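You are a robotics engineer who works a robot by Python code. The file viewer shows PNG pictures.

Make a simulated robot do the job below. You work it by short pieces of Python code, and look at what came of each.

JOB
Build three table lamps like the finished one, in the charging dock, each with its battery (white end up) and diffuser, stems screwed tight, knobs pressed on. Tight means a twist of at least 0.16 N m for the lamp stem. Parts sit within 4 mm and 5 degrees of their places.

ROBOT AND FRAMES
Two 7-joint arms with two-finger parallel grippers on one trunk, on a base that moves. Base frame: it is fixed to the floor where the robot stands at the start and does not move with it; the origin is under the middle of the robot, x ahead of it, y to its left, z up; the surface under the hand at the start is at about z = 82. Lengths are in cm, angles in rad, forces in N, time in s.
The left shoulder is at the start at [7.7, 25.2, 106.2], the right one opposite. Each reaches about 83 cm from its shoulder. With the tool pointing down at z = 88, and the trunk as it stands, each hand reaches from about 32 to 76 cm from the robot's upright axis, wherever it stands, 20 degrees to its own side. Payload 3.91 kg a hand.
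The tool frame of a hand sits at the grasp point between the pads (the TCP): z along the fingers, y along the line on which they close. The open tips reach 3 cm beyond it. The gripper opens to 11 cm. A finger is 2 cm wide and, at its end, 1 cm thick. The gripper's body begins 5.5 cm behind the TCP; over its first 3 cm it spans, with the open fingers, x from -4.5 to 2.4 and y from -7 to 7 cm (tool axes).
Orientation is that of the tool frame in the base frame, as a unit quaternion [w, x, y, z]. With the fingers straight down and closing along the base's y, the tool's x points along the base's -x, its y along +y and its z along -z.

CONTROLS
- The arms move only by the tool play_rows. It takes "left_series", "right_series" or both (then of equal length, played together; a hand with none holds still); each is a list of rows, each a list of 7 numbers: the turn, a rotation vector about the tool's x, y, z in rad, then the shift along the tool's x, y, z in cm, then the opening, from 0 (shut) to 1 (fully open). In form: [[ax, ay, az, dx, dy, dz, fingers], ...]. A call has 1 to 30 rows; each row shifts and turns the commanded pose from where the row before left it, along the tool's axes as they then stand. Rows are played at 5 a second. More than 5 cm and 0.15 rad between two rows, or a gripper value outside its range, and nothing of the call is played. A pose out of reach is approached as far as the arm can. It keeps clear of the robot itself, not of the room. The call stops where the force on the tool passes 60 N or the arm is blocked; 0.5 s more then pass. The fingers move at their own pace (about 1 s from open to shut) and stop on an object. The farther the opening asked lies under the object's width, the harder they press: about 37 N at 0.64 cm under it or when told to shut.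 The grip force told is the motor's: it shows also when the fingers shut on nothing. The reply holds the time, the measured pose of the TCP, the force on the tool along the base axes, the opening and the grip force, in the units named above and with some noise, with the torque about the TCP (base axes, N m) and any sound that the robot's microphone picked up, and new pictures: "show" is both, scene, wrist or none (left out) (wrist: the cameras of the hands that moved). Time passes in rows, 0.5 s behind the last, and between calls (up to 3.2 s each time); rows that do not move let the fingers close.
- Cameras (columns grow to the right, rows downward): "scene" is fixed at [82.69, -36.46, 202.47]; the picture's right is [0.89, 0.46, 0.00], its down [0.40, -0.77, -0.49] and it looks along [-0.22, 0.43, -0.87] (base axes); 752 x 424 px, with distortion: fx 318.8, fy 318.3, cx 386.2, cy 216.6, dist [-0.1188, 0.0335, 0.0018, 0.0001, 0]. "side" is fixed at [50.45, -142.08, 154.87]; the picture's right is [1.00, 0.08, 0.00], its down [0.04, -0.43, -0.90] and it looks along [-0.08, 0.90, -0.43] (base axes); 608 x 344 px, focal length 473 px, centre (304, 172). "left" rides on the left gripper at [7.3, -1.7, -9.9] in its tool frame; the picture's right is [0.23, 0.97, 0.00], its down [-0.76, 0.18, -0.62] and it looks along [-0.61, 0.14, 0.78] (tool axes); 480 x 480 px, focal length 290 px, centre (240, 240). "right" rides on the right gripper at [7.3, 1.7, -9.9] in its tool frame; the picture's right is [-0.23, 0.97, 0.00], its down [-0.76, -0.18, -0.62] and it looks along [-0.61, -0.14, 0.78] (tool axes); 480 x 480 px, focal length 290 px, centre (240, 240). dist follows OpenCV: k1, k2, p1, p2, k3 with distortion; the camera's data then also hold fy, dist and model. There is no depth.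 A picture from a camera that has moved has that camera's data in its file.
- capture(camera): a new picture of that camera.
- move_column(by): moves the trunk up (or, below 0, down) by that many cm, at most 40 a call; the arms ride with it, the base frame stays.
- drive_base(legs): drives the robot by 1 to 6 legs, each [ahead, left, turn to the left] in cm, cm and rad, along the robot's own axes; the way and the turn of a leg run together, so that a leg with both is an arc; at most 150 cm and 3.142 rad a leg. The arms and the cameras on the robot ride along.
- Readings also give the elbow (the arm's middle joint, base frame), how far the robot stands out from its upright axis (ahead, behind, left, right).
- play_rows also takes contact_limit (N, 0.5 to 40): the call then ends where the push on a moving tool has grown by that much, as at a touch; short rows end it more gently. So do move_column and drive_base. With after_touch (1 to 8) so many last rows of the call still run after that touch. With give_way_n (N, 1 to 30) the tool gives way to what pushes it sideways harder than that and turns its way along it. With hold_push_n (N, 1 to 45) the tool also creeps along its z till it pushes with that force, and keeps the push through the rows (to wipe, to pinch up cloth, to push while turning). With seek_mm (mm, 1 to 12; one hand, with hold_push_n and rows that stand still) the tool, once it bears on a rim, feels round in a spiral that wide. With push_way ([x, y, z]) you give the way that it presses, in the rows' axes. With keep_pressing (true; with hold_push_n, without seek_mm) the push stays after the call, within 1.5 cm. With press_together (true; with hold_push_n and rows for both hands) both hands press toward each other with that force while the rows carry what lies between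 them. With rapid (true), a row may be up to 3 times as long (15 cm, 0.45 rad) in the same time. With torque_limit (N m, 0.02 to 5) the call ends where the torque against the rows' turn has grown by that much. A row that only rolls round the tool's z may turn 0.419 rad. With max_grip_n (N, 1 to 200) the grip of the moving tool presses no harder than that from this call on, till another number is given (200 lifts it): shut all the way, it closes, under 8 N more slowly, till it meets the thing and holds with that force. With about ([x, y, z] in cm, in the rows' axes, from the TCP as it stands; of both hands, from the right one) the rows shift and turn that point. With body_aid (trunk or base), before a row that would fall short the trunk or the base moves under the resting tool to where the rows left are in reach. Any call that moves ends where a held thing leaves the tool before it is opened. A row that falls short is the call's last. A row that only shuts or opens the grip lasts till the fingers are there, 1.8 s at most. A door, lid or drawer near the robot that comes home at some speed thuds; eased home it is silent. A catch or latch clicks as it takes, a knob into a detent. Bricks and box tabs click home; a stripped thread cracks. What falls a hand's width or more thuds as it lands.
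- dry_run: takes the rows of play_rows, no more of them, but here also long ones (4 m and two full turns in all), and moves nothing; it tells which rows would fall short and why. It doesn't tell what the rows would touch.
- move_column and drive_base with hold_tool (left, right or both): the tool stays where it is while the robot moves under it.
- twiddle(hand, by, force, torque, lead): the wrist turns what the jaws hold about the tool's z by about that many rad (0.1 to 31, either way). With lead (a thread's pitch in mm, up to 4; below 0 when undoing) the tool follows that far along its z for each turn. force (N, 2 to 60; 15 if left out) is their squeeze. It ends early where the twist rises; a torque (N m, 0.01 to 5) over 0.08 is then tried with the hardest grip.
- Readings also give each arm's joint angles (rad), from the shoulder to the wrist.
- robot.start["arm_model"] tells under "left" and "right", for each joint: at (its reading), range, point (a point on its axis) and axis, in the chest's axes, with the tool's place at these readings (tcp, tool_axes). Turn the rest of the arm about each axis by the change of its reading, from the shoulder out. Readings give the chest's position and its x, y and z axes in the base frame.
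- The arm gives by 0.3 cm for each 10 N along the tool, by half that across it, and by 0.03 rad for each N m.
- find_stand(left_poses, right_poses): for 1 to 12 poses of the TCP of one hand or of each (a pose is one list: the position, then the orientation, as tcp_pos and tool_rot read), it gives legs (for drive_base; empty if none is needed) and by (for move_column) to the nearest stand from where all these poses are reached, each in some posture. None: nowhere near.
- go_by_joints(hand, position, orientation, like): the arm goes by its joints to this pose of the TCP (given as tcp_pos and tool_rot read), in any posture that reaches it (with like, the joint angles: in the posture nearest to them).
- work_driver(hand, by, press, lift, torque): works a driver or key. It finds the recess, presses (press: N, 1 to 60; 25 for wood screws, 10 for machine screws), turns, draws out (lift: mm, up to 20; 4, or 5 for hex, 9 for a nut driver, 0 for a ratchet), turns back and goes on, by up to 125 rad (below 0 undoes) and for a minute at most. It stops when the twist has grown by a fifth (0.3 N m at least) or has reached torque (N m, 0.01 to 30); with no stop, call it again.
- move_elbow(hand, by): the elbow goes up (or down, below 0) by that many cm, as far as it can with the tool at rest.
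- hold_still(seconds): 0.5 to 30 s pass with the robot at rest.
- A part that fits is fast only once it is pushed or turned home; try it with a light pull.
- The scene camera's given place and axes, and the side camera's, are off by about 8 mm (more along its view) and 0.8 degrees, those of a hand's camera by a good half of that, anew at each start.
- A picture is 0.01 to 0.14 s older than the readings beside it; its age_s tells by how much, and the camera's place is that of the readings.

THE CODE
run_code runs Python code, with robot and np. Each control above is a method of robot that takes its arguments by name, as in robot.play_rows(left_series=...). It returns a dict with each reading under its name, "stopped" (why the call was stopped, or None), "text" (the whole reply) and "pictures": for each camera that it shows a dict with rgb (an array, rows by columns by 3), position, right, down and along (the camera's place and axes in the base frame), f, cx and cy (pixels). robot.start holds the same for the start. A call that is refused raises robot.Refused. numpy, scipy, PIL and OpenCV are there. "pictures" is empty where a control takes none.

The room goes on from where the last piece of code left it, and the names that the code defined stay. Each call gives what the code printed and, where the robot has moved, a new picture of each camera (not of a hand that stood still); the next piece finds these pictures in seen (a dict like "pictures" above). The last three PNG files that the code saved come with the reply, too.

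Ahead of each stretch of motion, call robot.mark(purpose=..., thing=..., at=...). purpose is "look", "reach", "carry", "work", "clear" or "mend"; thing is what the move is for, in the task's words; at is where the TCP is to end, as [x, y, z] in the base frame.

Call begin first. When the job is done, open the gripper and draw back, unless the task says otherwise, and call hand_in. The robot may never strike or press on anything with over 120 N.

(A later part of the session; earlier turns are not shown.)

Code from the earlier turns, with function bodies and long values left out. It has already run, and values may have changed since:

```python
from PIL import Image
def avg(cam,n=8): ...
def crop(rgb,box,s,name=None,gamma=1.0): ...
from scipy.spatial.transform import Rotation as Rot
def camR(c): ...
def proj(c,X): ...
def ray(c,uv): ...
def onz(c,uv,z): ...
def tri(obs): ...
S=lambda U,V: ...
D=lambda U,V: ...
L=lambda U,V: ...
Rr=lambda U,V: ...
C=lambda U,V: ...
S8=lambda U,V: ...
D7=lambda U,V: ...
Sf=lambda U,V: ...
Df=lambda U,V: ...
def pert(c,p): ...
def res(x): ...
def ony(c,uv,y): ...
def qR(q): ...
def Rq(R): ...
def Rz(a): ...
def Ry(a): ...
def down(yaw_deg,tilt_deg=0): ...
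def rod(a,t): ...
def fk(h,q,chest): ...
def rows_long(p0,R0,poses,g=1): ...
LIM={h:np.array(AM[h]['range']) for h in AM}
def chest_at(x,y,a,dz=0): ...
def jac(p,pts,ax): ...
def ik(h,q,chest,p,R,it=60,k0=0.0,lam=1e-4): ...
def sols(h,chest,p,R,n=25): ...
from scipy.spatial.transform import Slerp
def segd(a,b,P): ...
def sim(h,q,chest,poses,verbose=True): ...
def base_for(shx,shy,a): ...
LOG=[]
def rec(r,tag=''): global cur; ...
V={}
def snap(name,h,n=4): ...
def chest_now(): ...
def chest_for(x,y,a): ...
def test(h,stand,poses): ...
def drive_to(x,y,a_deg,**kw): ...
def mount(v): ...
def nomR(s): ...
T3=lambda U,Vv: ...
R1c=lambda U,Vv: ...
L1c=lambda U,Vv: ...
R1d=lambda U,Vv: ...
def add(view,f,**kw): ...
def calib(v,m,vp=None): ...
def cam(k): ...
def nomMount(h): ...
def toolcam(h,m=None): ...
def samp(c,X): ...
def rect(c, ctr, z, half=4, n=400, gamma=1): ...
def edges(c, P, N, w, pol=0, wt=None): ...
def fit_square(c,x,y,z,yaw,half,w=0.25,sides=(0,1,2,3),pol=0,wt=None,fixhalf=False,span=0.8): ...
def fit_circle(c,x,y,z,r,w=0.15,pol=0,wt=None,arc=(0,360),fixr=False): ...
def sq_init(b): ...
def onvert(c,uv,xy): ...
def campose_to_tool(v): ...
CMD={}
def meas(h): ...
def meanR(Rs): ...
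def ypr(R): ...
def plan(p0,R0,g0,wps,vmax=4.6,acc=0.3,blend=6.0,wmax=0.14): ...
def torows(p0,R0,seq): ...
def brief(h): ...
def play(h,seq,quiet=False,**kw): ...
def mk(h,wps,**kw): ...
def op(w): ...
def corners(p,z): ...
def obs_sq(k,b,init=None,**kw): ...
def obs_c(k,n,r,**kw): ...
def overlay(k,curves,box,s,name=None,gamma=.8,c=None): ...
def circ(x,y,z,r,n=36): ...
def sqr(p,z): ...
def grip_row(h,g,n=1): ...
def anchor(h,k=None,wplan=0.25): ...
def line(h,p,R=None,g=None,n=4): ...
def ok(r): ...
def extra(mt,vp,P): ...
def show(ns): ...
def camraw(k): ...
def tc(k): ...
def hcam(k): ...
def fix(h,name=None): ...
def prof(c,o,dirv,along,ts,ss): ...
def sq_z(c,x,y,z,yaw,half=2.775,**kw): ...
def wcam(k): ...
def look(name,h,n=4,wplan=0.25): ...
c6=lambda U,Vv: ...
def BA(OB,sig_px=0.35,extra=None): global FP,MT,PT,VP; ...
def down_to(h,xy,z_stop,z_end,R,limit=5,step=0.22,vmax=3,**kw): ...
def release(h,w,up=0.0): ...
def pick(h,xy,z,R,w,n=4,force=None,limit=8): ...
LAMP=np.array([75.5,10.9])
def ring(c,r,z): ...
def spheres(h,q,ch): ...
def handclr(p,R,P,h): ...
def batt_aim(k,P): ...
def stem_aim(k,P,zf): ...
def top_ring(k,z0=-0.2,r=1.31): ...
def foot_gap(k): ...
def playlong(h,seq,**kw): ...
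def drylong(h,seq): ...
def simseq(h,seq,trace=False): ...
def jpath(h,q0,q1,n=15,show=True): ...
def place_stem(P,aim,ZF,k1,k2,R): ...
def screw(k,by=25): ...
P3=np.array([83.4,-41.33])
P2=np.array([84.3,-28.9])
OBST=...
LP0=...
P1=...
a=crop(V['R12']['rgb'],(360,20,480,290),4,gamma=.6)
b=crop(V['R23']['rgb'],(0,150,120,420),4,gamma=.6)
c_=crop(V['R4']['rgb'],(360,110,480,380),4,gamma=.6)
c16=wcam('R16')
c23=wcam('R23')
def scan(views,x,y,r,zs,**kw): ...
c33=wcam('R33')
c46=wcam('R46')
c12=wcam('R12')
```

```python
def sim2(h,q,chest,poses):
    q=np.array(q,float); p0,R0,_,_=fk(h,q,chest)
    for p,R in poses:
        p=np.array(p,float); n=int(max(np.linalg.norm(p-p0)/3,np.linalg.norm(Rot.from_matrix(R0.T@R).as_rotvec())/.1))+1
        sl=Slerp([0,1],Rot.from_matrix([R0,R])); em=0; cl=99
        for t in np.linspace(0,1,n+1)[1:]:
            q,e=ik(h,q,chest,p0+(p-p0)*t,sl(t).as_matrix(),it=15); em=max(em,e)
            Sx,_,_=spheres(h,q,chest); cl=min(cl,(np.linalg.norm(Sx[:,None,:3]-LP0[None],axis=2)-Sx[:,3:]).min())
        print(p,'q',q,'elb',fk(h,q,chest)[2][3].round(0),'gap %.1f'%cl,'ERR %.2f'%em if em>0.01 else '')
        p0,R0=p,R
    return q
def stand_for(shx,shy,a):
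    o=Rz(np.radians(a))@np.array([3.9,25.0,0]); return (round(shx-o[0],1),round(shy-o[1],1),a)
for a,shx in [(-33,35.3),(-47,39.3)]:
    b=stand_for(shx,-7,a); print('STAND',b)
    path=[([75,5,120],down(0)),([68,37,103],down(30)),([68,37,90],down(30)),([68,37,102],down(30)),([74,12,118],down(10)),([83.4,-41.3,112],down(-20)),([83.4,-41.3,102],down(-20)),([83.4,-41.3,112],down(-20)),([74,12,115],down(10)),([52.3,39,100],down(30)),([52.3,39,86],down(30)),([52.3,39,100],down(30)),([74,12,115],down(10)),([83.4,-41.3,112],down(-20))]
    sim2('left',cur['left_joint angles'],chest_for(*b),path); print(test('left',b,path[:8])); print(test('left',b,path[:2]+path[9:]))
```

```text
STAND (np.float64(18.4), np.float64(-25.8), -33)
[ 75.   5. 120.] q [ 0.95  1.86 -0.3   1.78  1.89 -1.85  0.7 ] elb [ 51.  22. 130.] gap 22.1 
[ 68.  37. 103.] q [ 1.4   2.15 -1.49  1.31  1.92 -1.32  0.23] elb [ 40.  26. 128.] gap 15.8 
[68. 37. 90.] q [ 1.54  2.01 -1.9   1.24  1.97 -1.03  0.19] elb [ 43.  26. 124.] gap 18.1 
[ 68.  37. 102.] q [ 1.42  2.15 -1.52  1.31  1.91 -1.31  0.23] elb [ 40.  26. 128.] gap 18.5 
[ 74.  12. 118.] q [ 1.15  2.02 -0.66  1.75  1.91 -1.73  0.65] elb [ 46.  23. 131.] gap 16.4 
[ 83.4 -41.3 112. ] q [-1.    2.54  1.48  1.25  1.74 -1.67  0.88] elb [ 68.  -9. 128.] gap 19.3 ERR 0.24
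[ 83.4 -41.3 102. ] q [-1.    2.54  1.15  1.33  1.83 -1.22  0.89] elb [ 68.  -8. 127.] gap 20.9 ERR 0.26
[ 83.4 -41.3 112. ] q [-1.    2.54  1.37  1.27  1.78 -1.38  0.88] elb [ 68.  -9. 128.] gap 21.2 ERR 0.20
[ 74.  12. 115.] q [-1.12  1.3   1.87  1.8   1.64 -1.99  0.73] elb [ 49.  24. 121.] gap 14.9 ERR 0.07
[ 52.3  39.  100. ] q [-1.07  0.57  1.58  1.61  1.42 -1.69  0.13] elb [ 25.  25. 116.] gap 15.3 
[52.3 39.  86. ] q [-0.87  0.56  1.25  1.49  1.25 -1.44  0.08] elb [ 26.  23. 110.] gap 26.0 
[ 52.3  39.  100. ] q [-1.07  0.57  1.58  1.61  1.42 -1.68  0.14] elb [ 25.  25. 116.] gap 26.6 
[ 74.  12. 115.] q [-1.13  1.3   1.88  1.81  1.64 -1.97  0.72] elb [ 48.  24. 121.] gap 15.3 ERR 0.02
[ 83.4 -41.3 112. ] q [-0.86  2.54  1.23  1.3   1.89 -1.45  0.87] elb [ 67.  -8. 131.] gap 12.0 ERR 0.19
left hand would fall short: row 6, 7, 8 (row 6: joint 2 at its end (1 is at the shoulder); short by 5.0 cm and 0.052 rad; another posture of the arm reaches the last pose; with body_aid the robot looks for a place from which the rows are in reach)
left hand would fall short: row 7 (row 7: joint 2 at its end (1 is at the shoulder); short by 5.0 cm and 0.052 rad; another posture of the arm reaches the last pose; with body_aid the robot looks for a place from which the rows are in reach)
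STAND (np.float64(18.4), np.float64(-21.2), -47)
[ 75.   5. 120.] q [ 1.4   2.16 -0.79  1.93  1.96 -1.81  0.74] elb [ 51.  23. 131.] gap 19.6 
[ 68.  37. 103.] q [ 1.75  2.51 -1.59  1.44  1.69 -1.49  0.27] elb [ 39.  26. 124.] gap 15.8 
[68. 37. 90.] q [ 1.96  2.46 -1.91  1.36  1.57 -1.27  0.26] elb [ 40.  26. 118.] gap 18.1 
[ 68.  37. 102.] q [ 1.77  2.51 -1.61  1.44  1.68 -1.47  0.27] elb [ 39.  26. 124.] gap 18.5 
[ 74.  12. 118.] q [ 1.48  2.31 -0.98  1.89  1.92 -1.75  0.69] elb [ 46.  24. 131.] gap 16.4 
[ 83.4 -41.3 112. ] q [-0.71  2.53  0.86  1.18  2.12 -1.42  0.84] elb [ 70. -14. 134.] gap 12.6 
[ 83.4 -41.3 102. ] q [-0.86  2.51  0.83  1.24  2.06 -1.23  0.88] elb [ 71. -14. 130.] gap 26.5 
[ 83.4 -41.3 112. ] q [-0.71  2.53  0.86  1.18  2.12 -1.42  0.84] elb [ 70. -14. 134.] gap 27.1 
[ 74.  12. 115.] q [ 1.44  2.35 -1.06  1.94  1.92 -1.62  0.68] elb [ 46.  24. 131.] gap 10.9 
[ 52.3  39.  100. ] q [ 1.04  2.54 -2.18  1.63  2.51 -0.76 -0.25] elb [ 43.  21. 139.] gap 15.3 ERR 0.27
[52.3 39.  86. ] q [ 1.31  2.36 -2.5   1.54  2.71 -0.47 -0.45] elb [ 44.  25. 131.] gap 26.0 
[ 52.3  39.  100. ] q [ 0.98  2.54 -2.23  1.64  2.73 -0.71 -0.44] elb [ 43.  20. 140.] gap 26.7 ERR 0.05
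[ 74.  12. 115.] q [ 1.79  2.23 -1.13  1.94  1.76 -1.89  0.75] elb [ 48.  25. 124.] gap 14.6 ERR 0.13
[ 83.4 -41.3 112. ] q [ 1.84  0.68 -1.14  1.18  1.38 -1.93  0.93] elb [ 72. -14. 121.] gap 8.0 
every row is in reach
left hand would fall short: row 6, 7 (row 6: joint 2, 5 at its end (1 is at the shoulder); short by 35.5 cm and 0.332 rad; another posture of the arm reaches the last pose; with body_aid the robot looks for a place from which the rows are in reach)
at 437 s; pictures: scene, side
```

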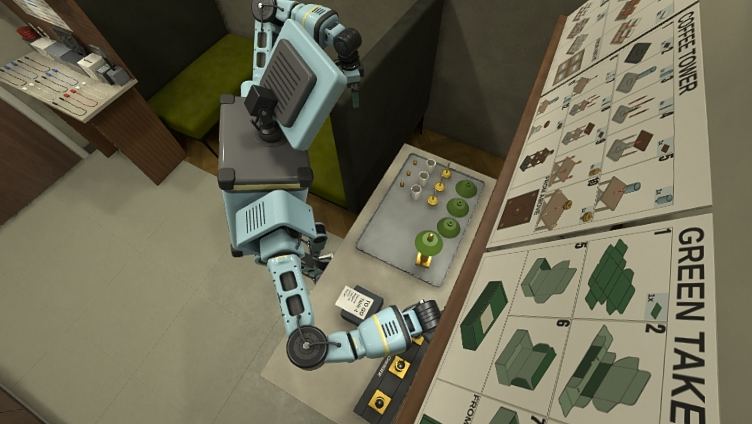

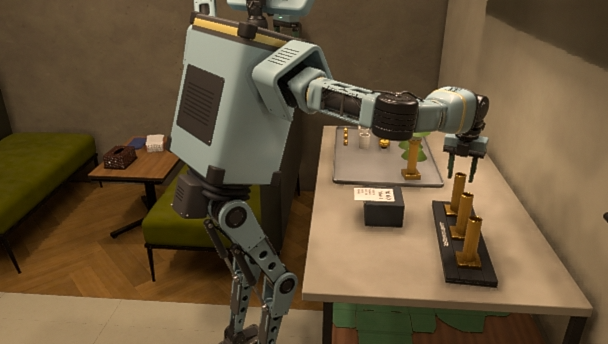

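```python
q0,e=ik('right',[2.2,1.56,-1.8,1.68,-1.58,1.7,-.3],chest_now(),np.array([85,-16,105.]),down(-113)); print(q0,e)
for b in [(18.3,12,60),(18.3,10,66)]:
    print('STAND',b,chest_for(*b)[0]+chest_for(*b)[1]@[2,-25.2,0])
    path=[([80,20,108],down(-30)),([68,37,103],down(0)),([68,37,90],down(0)),([68,37,103],down(0)),([87,17,108],down(-30)),([86,-15,110],down(-70)),([83.4,-41.3,110],down(-94)),([83.4,-41.3,101],down(-94)),([83.4,-41.3,114],down(-94)),([86,-15,112],down(-70)),([87,17,108],down(-30)),([66,36,104],down(0)),([52.5,39,98],down(0)),([52.5,39,86],down(0)),([52.5,39,98],down(0)),([79,51,100],down(0)),([79,51,88.7],down(0))]
    sim2('right',q0,chest_for(*b),path); print(test('right',b,path[:9])); print(test('right',b,path[:2]+path[11:]))
print(cur['right_joint angles'])
```

```text
[ 2.2   1.55 -1.8   1.68 -1.56  1.66 -0.31] 5.473381445852965e-07
STAND (18.3, 12, 60) [ 41.86   2.8  120.88]
[ 80.  20. 108.] q [ 2.24  1.51 -1.76  1.89 -1.5   1.72 -1.19] elb [ 73. -10. 122.] gap 11.6 
[ 68.  37. 103.] q [ 2.09  1.   -1.8   1.86 -1.48  1.48 -1.25] elb [ 75.   7. 124.] gap 10.5 
[68. 37. 90.] q [ 1.87  0.95 -1.91  1.79 -1.66  1.23 -1.23] elb [ 75.   9. 119.] gap 5.6 
[ 68.  37. 103.] q [ 2.09  1.   -1.8   1.86 -1.48  1.48 -1.25] elb [ 75.   7. 124.] gap 6.6 
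[ 87.  17. 108.] q [ 2.25  1.52 -1.77  1.66 -1.54  1.73 -1.44] elb [ 73. -10. 122.] gap 11.0 
[ 86. -15. 110.] q [ 2.16  2.15 -1.39  1.63 -1.71  1.98 -1.44] elb [ 59. -25. 117.] gap 13.4 
[ 83.4 -41.3 110. ] q [ 1.94  2.22 -1.17  0.82 -1.91  1.86 -1.91] elb [ 57. -27. 121.] gap 29.4 
[ 83.4 -41.3 101. ] q [ 2.16  2.26 -1.42  0.87 -1.94  1.73 -1.9 ] elb [ 56. -27. 116.] gap 29.9 
[ 83.4 -41.3 114. ] q [ 1.82  2.18 -1.05  0.75 -1.9   1.91 -1.94] elb [ 58. -26. 124.] gap 30.2 
[ 86. -15. 112.] q [ 2.04  2.15 -1.3   1.61 -1.64  1.97 -1.44] elb [ 59. -26. 119.] gap 28.3 
[ 87.  17. 108.] q [ 2.01  1.52 -1.52  1.66 -1.55  1.75 -1.44] elb [ 73. -10. 122.] gap 13.7 
[ 66.  36. 104.] q [ 1.93  1.02 -1.56  1.94 -1.53  1.61 -1.18] elb [ 75.   7. 122.] gap 8.0 
[52.5 39.  98. ] q [ 1.83  0.73 -1.63  2.07 -1.65  1.51 -0.76] elb [ 73.  16. 119.] gap 5.8 
[52.5 39.  86. ] q [ 1.63  0.69 -1.76  1.95 -1.89  1.33 -0.78] elb [ 72.  16. 113.] gap 1.5 
[52.5 39.  98. ] q [ 1.83  0.73 -1.63  2.07 -1.65  1.51 -0.76] elb [ 73.  16. 119.] gap 2.1 
[ 79.  51. 100.] q [ 1.86  0.53 -1.59  0.84 -1.56  1.53 -1.79] elb [ 69.  22. 120.] gap 5.8 
[79.  51.  88.7] q [ 1.69  0.46 -1.61  0.69 -1.59  1.35 -1.86] elb [ 68.  23. 115.] gap 9.0 
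every row is in reach
every row is in reach
STAND (18.3, 10, 66) [ 42.69   3.31 120.88]
[ 80.  20. 108.] q [ 2.26  1.63 -1.74  1.93 -1.52  1.77 -1.16] elb [ 74. -10. 121.] gap 11.7 
[ 68.  37. 103.] q [ 2.11  1.11 -1.82  1.9  -1.49  1.5  -1.22] elb [ 76.   7. 124.] gap 10.1 
[68. 37. 90.] q [ 1.88  1.06 -1.93  1.83 -1.67  1.22 -1.2 ] elb [ 76.   9. 120.] gap 5.8 
[ 68.  37. 103.] q [ 2.11  1.11 -1.82  1.9  -1.49  1.5  -1.22] elb [ 76.   7. 124.] gap 6.7 
[ 87.  17. 108.] q [ 2.27  1.65 -1.75  1.7  -1.57  1.78 -1.42] elb [ 73. -10. 121.] gap 10.5 
[ 86. -15. 110.] q [ 2.11  2.29 -1.34  1.66 -1.69  1.98 -1.44] elb [ 59. -25. 117.] gap 13.4 
[ 83.4 -41.3 110. ] q [ 1.92  2.35 -1.19  0.84 -1.86  1.85 -1.91] elb [ 57. -27. 121.] gap 29.0 
[ 83.4 -41.3 101. ] q [ 2.12  2.39 -1.38  0.89 -1.92  1.72 -1.9 ] elb [ 56. -27. 116.] gap 29.4 
[ 83.4 -41.3 114. ] q [ 1.81  2.32 -1.09  0.77 -1.84  1.9  -1.94] elb [ 58. -26. 124.] gap 29.6 
[ 86. -15. 112.] q [ 2.03  2.28 -1.28  1.64 -1.64  1.98 -1.44] elb [ 60. -25. 119.] gap 28.3 
[ 87.  17. 108.] q [ 2.02  1.65 -1.51  1.7  -1.56  1.76 -1.42] elb [ 73. -10. 121.] gap 13.7 
[ 66.  36. 104.] q [ 1.95  1.13 -1.58  1.98 -1.53  1.6  -1.15] elb [ 76.   7. 122.] gap 7.9 
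[52.5 39.  98. ] q [ 1.84  0.83 -1.64  2.1  -1.65  1.5  -0.73] elb [ 73.  16. 120.] gap 6.1 
[52.5 39.  86. ] q [ 1.64  0.78 -1.77  1.98 -1.89  1.31 -0.74] elb [ 72.  17. 114.] gap 2.0 
[52.5 39.  98. ] q [ 1.84  0.83 -1.64  2.1  -1.65  1.5  -0.73] elb [ 73.  16. 120.] gap 2.7 
[ 79.  51. 100.] q [ 1.87  0.67 -1.61  0.92 -1.55  1.53 -1.74] elb [ 71.  21. 120.] gap 6.1 
[79.  51.  88.7] q [ 1.69  0.6  -1.63  0.79 -1.57  1.33 -1.8 ] elb [ 69.  23. 115.] gap 7.9 
every row is in reach
every row is in reach
[0.766, 1.56, -0.557, 1.681, -1.588, 1.452, -0.319]
at 437 s; pictures: scene, side
```

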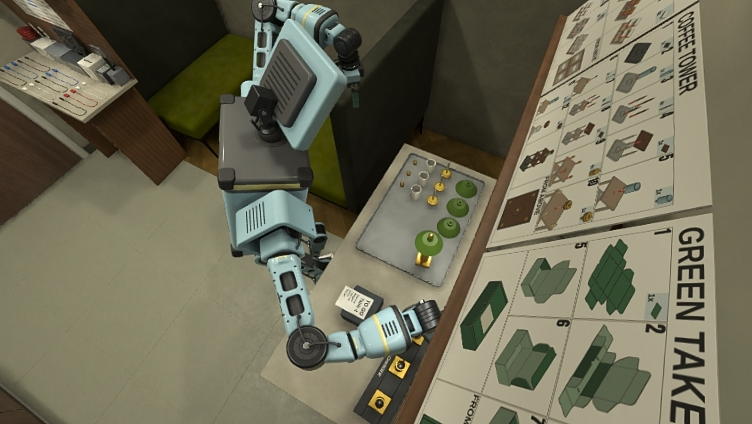

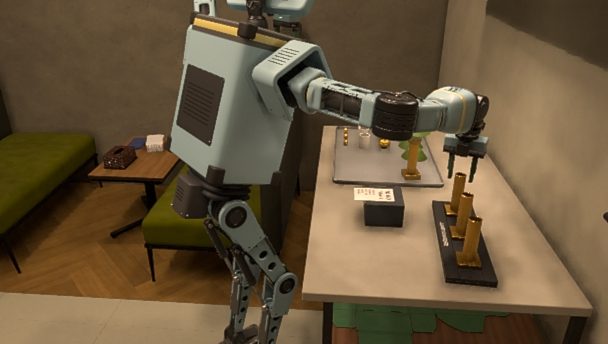

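```python
OBST['dock']=np.vstack([ring(P,1.6,z) for P in (P1,P2,P3) for z in (96.4,93,90)]); LP=np.vstack(list(OBST.values()))
robot.mark(purpose='clear',thing='lamp stem',at=[85.2,-16.4,110])
p0,R0=CMD['right']
play('right',mk('right',[([p0[0],p0[1],103],down(-105),op(3.6))],acc=.5))
WP=np.array([85.2,-16.4,109.]); qb,e=ik('right',[2.3,1.56,-1.8,1.68,-1.56,1.75,-.9],chest_now(),WP,down(-75)); print(qb,e)
cl=jpath('right',np.array(cur['right_joint angles']),qb,7)
```

```text
t=437.5 tcp [ 85.04 -16.29 102.91] ypr [-104.95   -0.09   -0.07] F [0.1, 0.0, -0.5] T [-0.01, 0.0, 0.02] w 3.66 grip 0.1 elb [62.82, -37.29, 120.61] q [ 0.84  1.56 -0.48  1.69 -1.57  1.61 -0.46] chest [19.74, 2.49, 121.5]
  >> right joints allow a turn about the tool's z of: [3.316, -2.443]
  rows 3 err [-0.17  0.13 -0.09] [-0.07  0.09  0.05]
[ 2.31  1.54 -1.79  1.66 -1.54  1.77 -0.98] 0.0006698684181792203
[ 85.02 -16.39 102.99] [-105.    0.    0.] elb [ 63. -38. 121.] 14.4 12.1
[ 85.05 -16.28 103.85] [-100.   -0.    0.] elb [ 63. -37. 121.] 15.3 12.9
[ 85.09 -16.19 104.76] [-95.  -0.   0.] elb [ 63. -37. 121.] 16.2 13.8
[ 85.13 -16.12 105.73] [-90.  -0.   0.] elb [ 63. -37. 121.] 17.2 14.8
[ 85.16 -16.12 106.77] [-85.  -0.   0.] elb [ 63. -37. 121.] 18.2 15.9
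[ 85.18 -16.2  107.87] [-80.  -0.   0.] elb [ 63. -37. 122.] 19.3 17.0
[ 85.19 -16.39 109.01] [-75.   0.   0.] elb [ 63. -37. 122.] 20.5 18.1
at 437 s; pictures: scene, right, side
```

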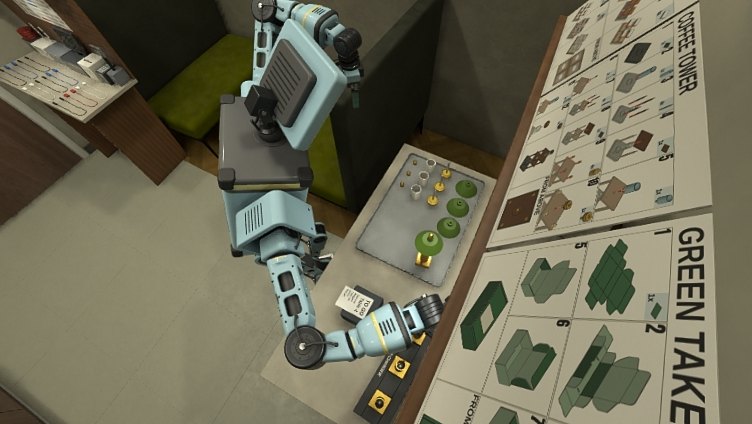

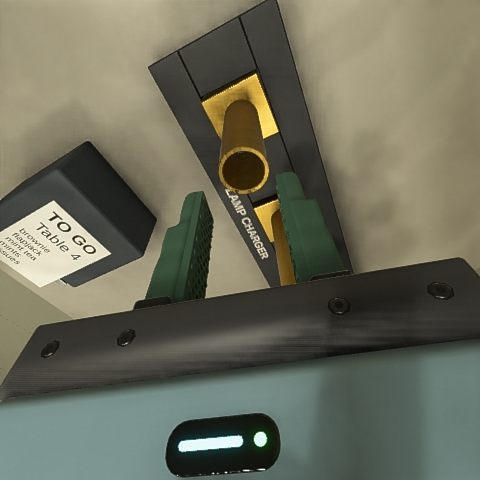

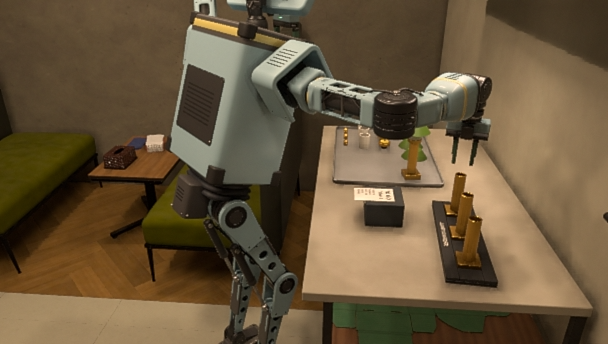

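```python
for z in (112,115.5,119): print(z,onz(cam('L3'),(253,24),z),onz(cam('L3'),(330,190),z),onz(cam('L3'),(445,5),z))
print([ony(cam('D1'),uv,y) for uv in [(275,55),(259,60)] for y in (41.3,45)])
r=rec(robot.go_by_joints(hand='right',position=[float(x) for x in WP],orientation=Rq(down(-75)),like=[float(x) for x in qb]),'joints'); brief('right')
```

```text
112 [ 23.89  38.1  112.  ] [ 24.68  50.69 112.  ] [ 14.61  43.52 112.  ]
115.5 [ 23.92  37.93 115.5 ] [ 24.58  48.41 115.5 ] [ 16.2   42.43 115.5 ]
119 [ 23.95  37.75 119.  ] [ 24.48  46.12 119.  ] [ 17.79  41.35 119.  ]
[array([ 23.82,  41.3 , 117.69]), array([ 23.27,  45.  , 116.95]), array([ 17.47,  41.3 , 115.62]), array([ 16.8 ,  45.  , 114.84])]
t=441.3 tcp [ 85.14 -16.31 109.  ] ypr [-75.21  -0.02   0.16] F [0.0, -0.5, 0.8] T [0.02, 0.03, -0.02] w 3.66 grip 0.0 elb [63.19, -36.96, 121.22] q [ 1.39  1.53 -0.86  1.66 -1.57  1.79 -0.98] chest [19.68, 2.66, 121.82]
at 441 s; pictures: scene, right, side
```

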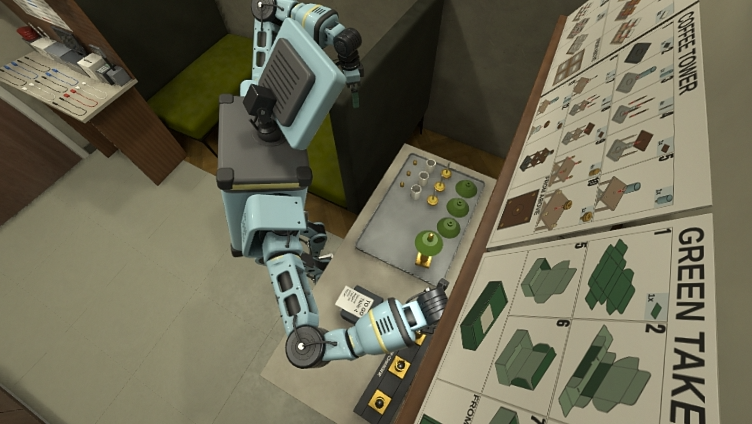

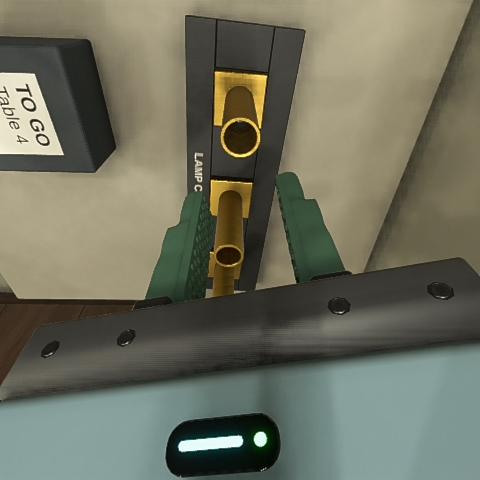

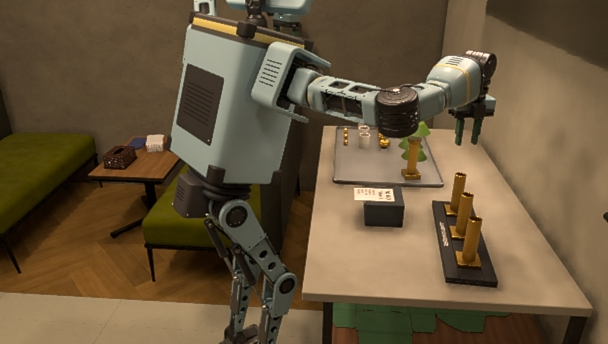

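```python
snap('L5','left',6)
Image.fromarray(np.hstack([crop(V['L5']['rgb'],(230,0,480,330),3,gamma=.45),crop(V['L2']['rgb'],(230,0,480,330),3,gamma=.45)])).save('a.png')
crop(V['D0']['rgb'],(240,30,320,110),10,'b.png',.45)
crop(V['S0']['rgb'],(300,0,450,150),6,'c.png',.45)
print(V['L5']['position'],V['L2']['position'])
```

```text
[ 23.54  37.12 132.99] [ 36.11  31.65 133.06]
at 441 s; pictures: a.png, b.png, c.png
```

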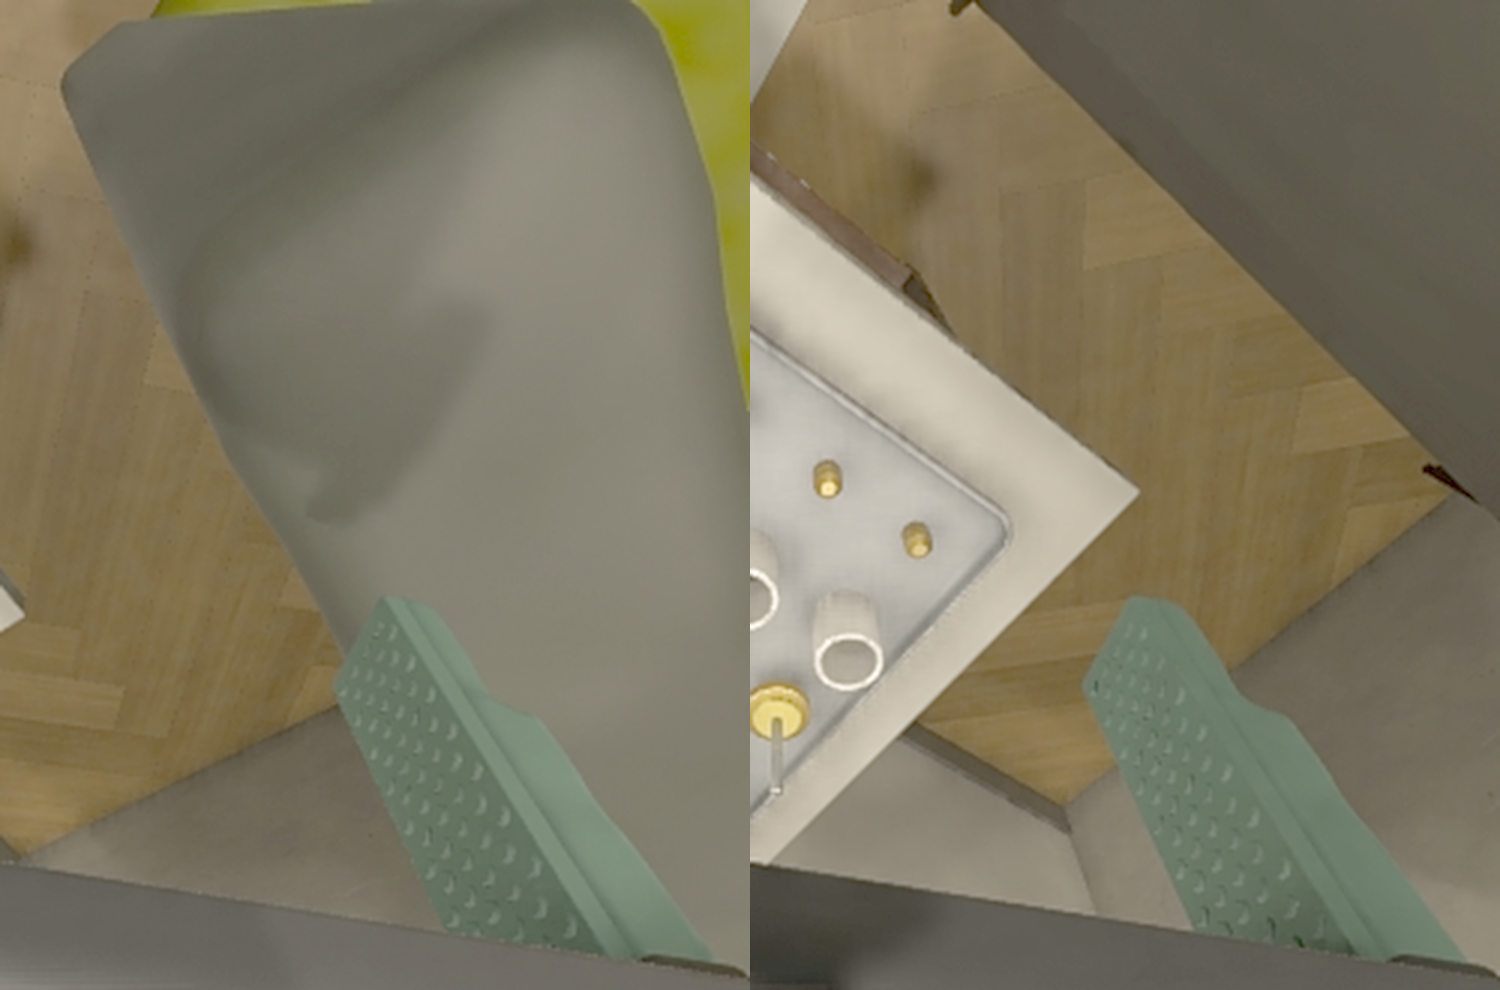

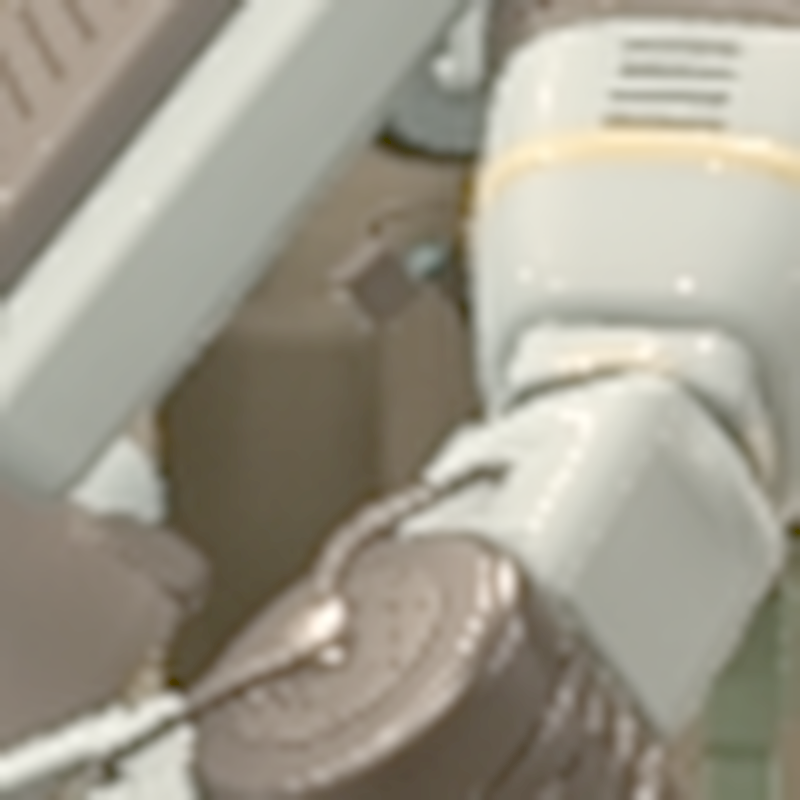

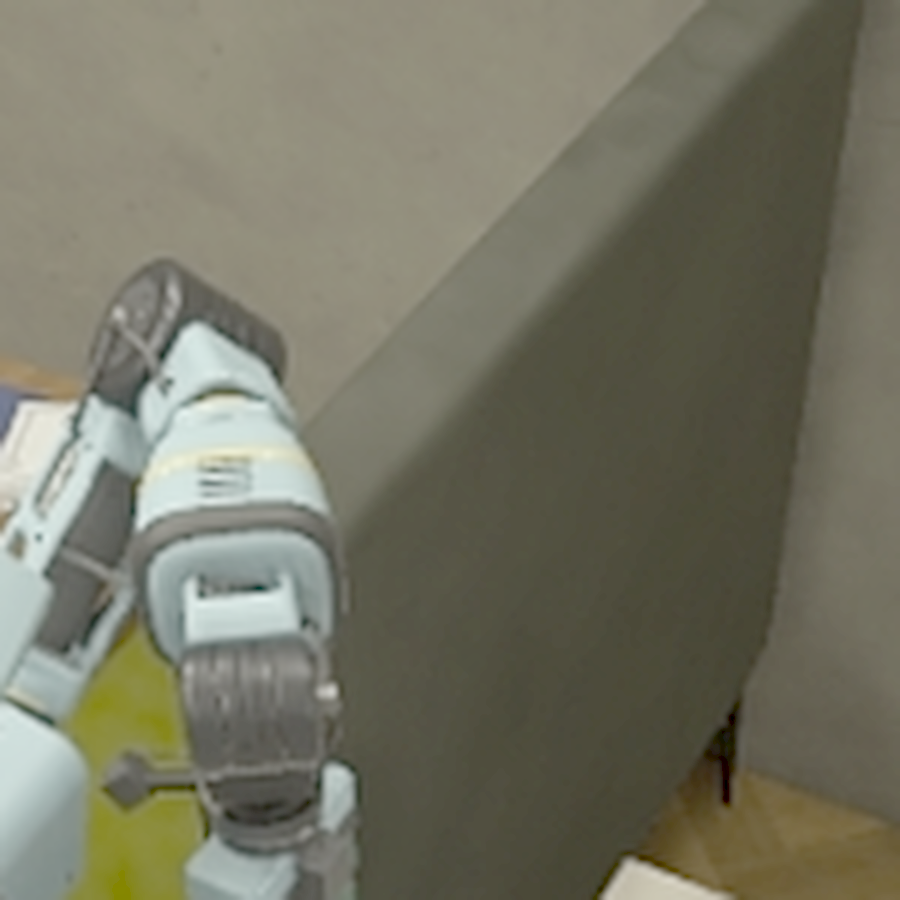

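```python
import inspect
print(cur.keys())
snap('S60','side',2); snap('C60','scene',2)
from PIL import Image
Image.fromarray(np.asarray(V['S60']['rgb']).astype('uint8')).resize((1216,688),Image.LANCZOS).save('a.png')
Image.fromarray(np.asarray(V['C60']['rgb']).astype('uint8')).resize((1504,848),Image.LANCZOS).save('b.png')
```

```text
dict_keys(['stopped', 'text', 't', 'left_tcp_pos', 'left_tool_rot', 'left_wrist_force', 'left_ft_torque', 'left_gripper_width', 'left_finger_force', 'left_joint angles', 'left_elbow', 'right_tcp_pos', 'right_tool_rot', 'right_wrist_force', 'right_ft_torque', 'right_gripper_width', 'right_finger_force', 'right_joint angles', 'right_elbow', 'trunk travel left (down, up)', 'robot x, y, heading', 'stands out', 'chest position', 'chest axes', 'stops so far', 'pictures'])
at 441 s; pictures: a.png, b.png
```

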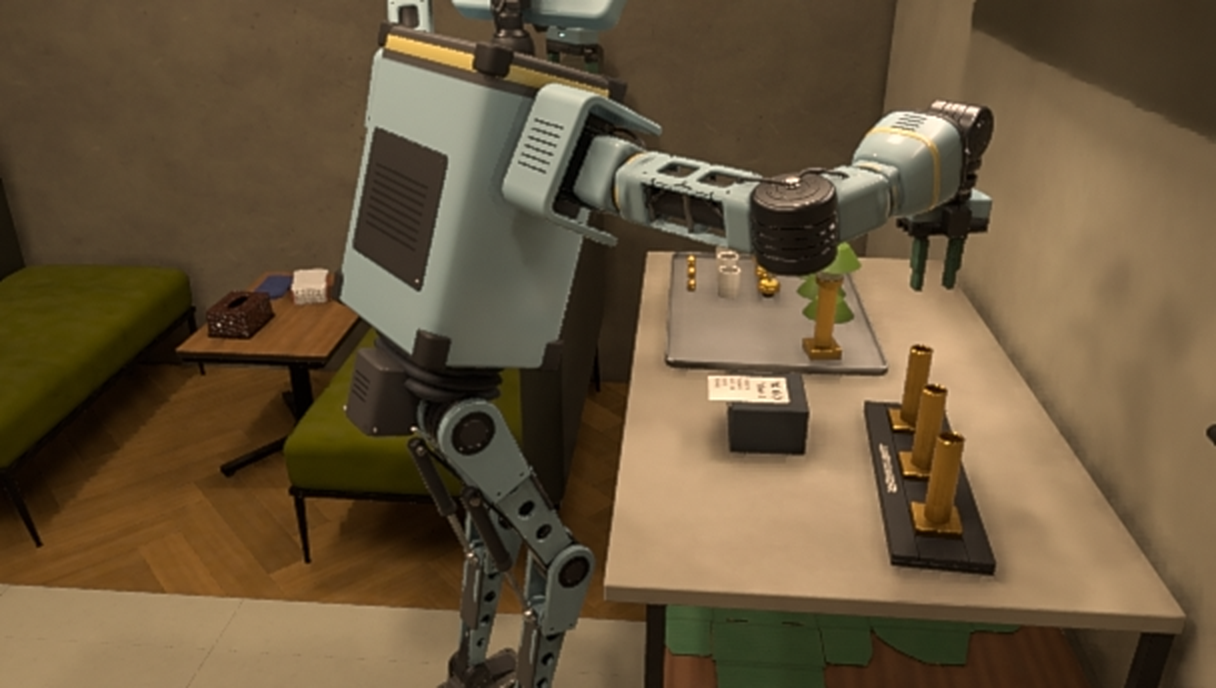

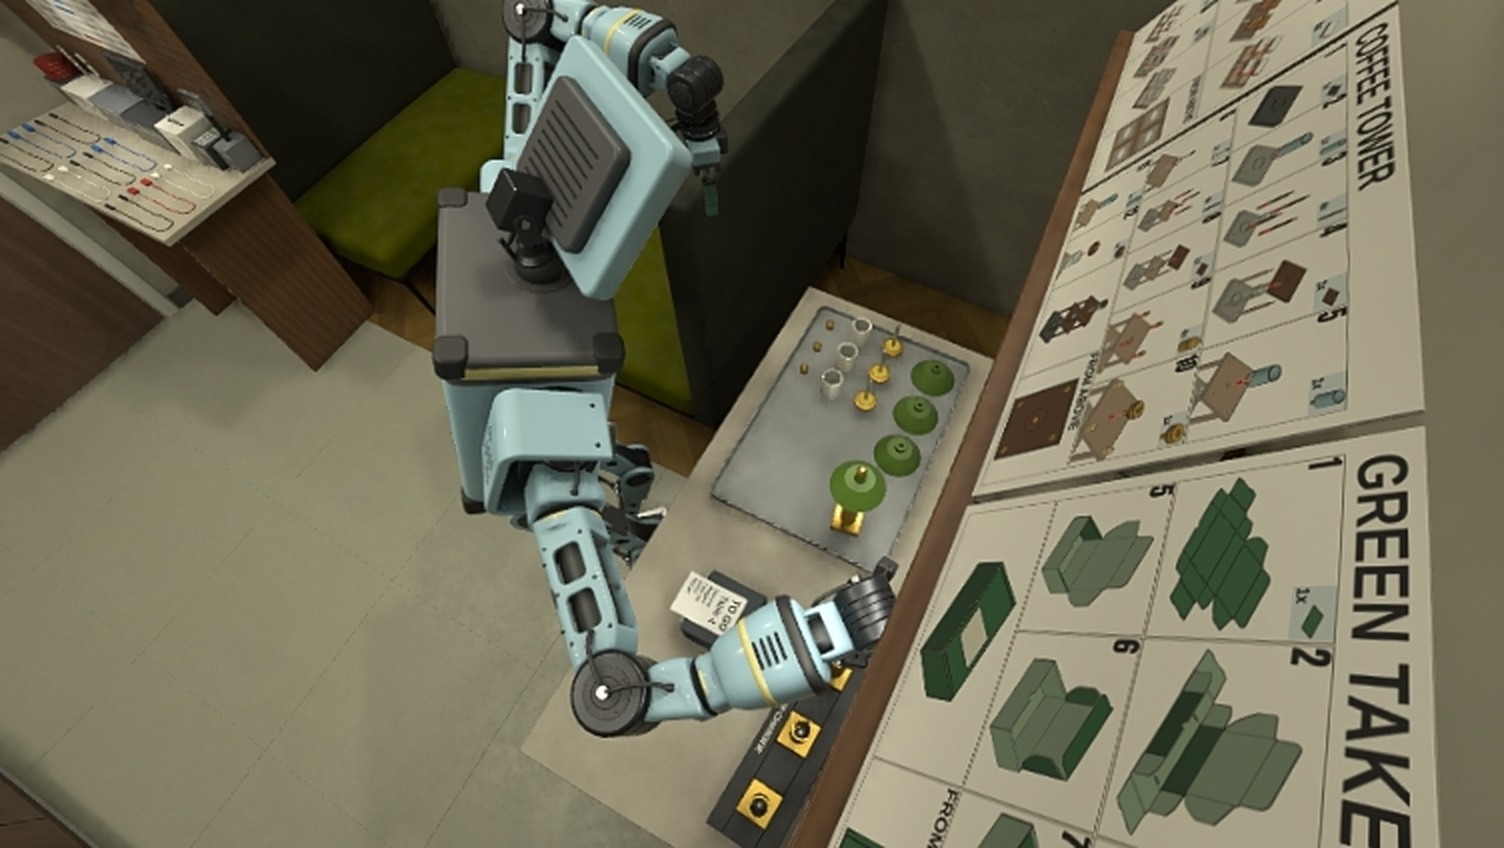

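```python
print({k:np.shape(v) for k,v in OBST.items()},np.shape(LP),np.shape(LP0), LAMP if np.size(LAMP)<10 else np.shape(LAMP))
print(LIM['right'])
```

```text
{'lamp': (216, 3), 'dock': (216, 3), 'tray': (144, 3)} (576, 3) (216, 3) [75.5 10.9]
[[-1.15  2.97]
 [-0.4   2.57]
 [-2.57  2.57]
 [ 0.03  2.51]
 [-2.86  2.86]
 [-2.01  2.01]
 [-3.    3.  ]]
at 441 s; pictures: none, as the robot has not moved
```

```python
crop(V['C60']['rgb'],(230,60,450,300),5,'a.png',gamma=.55)
crop(V['S60']['rgb'],(120,0,380,344),3,'b.png',gamma=.55)
print([ (t,l.get('robot x, y, heading'),l.get('stands out')) for t,l in LOG if t=='drive'])
print(robot.start.get('stands out'))
```

```text
[('drive', [18.69, -0.38, 0.38], [47.1, 28.0, 53.6, 40.6]), ('drive', [18.39, 0.98, 0.736], [47.1, 28.0, 53.5, 40.6])]
[47.5, 31.1, 56.6, 41.2]
at 441 s; pictures: a.png, b.png
```

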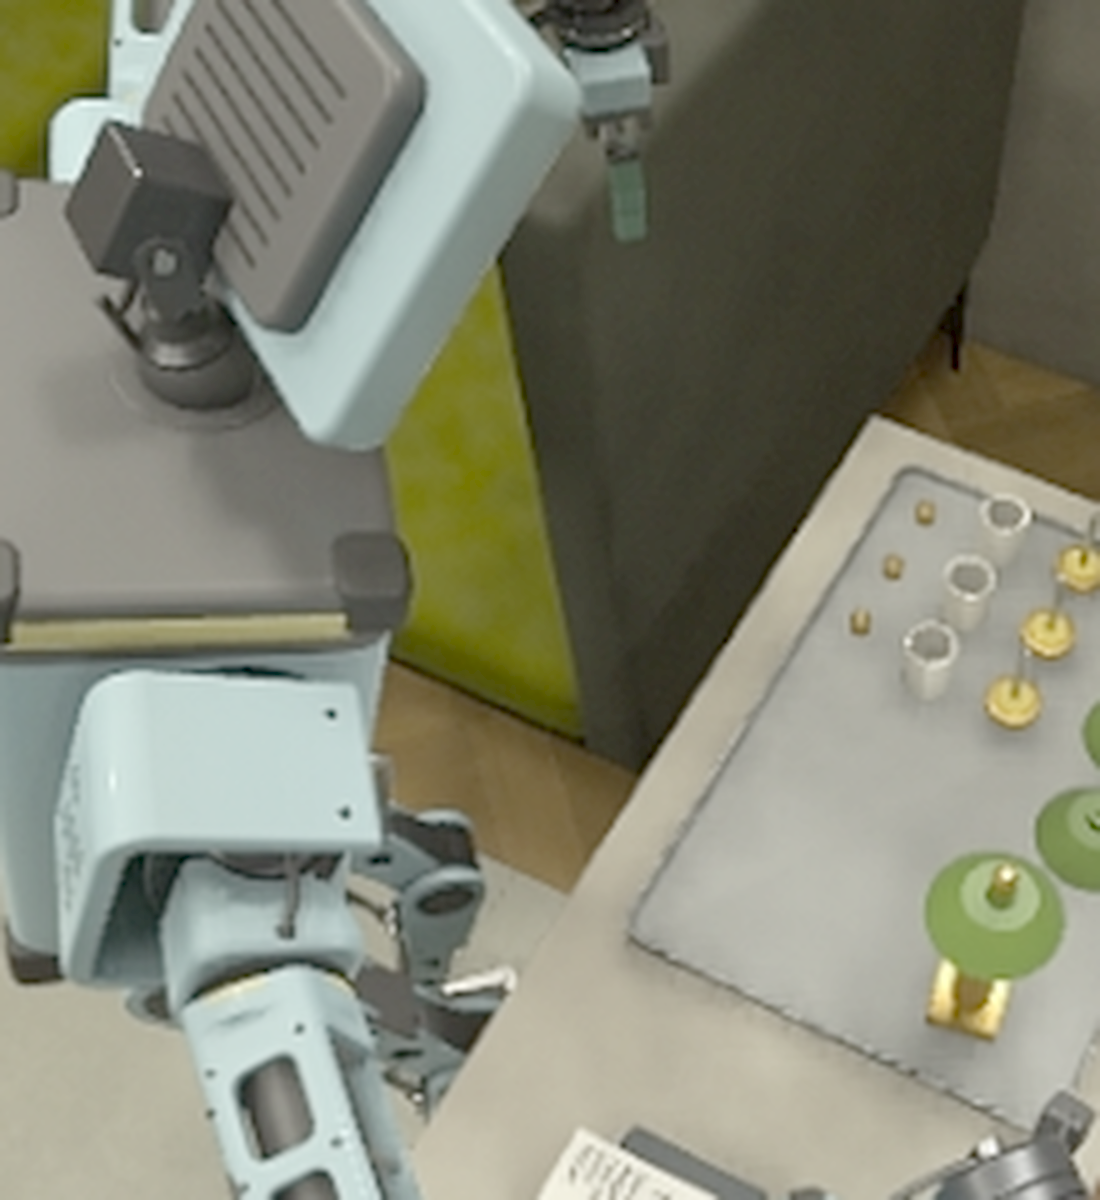

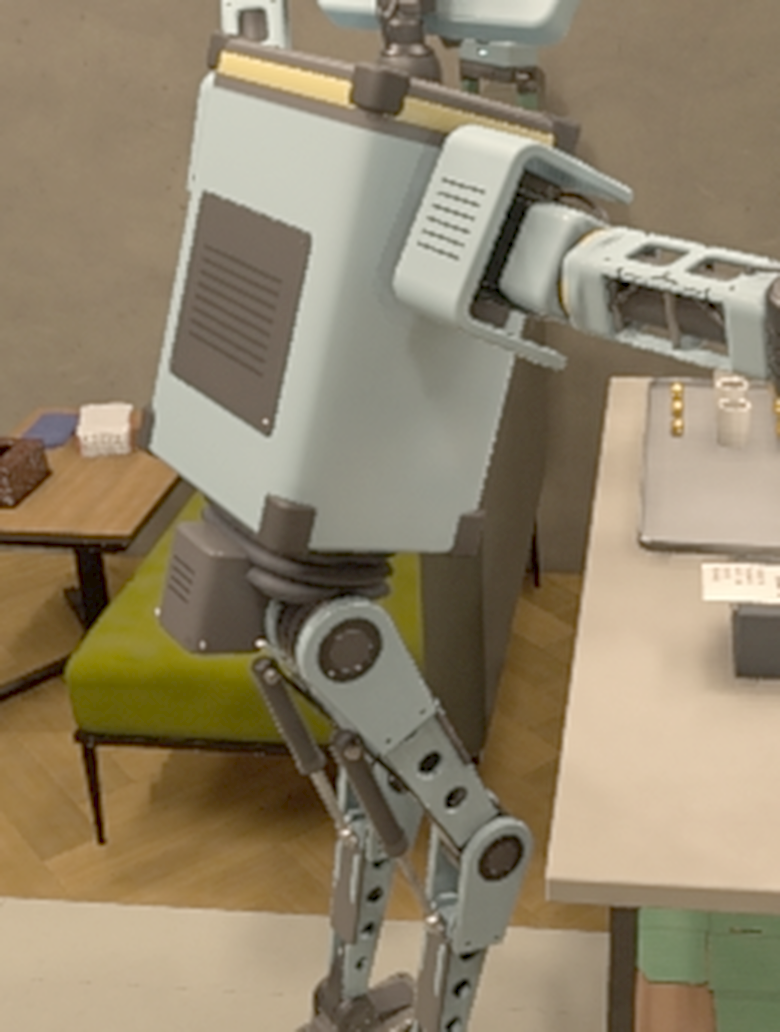

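```python
cs,cc=V['S60'],V['C60']
S=lambda u,v:np.array([u/3+120,v/3]); C=lambda u,v:np.array([u/5+230,v/5+60])
bx,by,bh=cur['robot x, y, heading']
def body(X): return Rz(-bh)@(X-[bx,by,0])
def after(Xb,x=18.3,y=12,a=60): return Rz(np.radians(a))@Xb+[x,y,0]
for n,s,c in [('knee',S(500,857),C(447,898)),('torso top FR',S(368,88),C(372,585)),('torso top FRb',S(562,130),C(372,585)),('seat/part low',S(430,765),C(583,740))]:
    X,e=tri([(cs,s),(cc,c)]); print(n,X,e,'body',body(X))
print('bench leg',onz(cs,S(100,842),0))
X,_=tri([(cs,S(500,857)),(cc,C(447,898))]); kb=body(X)
for side in (1,-1):
    k=kb.copy(); k[0]+=4.5; k[1]=side*abs(k[1]); print('knee front after',after(k))
print('left tcp after',after(body(np.array(cur['left_tcp_pos']))),'right tcp after',after(body(np.array(cur['right_tcp_pos']))),'right elbow',after(body(np.array(cur['right_elbow']))))
```

```text
knee [22.71 10.72 36.94] [array([-19.2, -12.7]), array([11. , 12.2])] body [ 9.75  4.3  36.94]
torso top FR [ 27.34   1.54 129.25] [array([25.2, 13.8]), array([-24.6, -14.7])] body [  7.01  -5.61 129.25]
torso top FRb [ 38.67  -0.26 130.14] [array([-2.4, -1.6]), array([2.4, 1.9])] body [ 14.2  -14.55 130.14]
seat/part low [12.58 45.73 21.8 ] [array([-4.4, -2.3]), array([2.7, 2.5])] body [25.73 37.05 21.8 ]
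bench leg [-43.7   47.28   0.  ]
knee front after [21.69 26.49 36.94]
knee front after [29.15 22.18 36.94]
left tcp after [ 14.36  55.2  123.13] right tcp after [ 87.15  15.97 109.  ] right elbow [ 72.58 -10.41 121.22]
at 441 s; pictures: none, as the robot has not moved
```

```python
h='right'
robot.mark(purpose='reach',thing='lamp head',at=[87.1,16.0,109.0])
r=drive_to(18.3,12,60)
brief(h); print(cur['robot x, y, heading'],cur['left_tcp_pos'],cur['left_wrist_force'],r['stopped'])
look('R61',h,3); print(CMD[h][0],ypr(CMD[h][1]))
```

```text
leg [8.55 7.01 0.31]
t=443.1 tcp [ 87.29  16.39 109.08] ypr [-57.23   0.     0.  ] F [0.3, -0.3, 0.2] T [-0.02, 0.02, 0.01] w 3.66 grip 0.0 elb [72.73, -9.85, 121.08] q [ 1.39  1.53 -0.86  1.66 -1.57  1.79 -0.98] chest [19.11, 14.16, 121.67]
[17.76, 12.51, 1.043] [14.36, 55.54, 122.99] [0.3, 0.0, -0.2] None
[ 87.26  16.34 109.02] [-57.26  -0.03  -0.03]
at 443 s; pictures: scene, right, left, side
```

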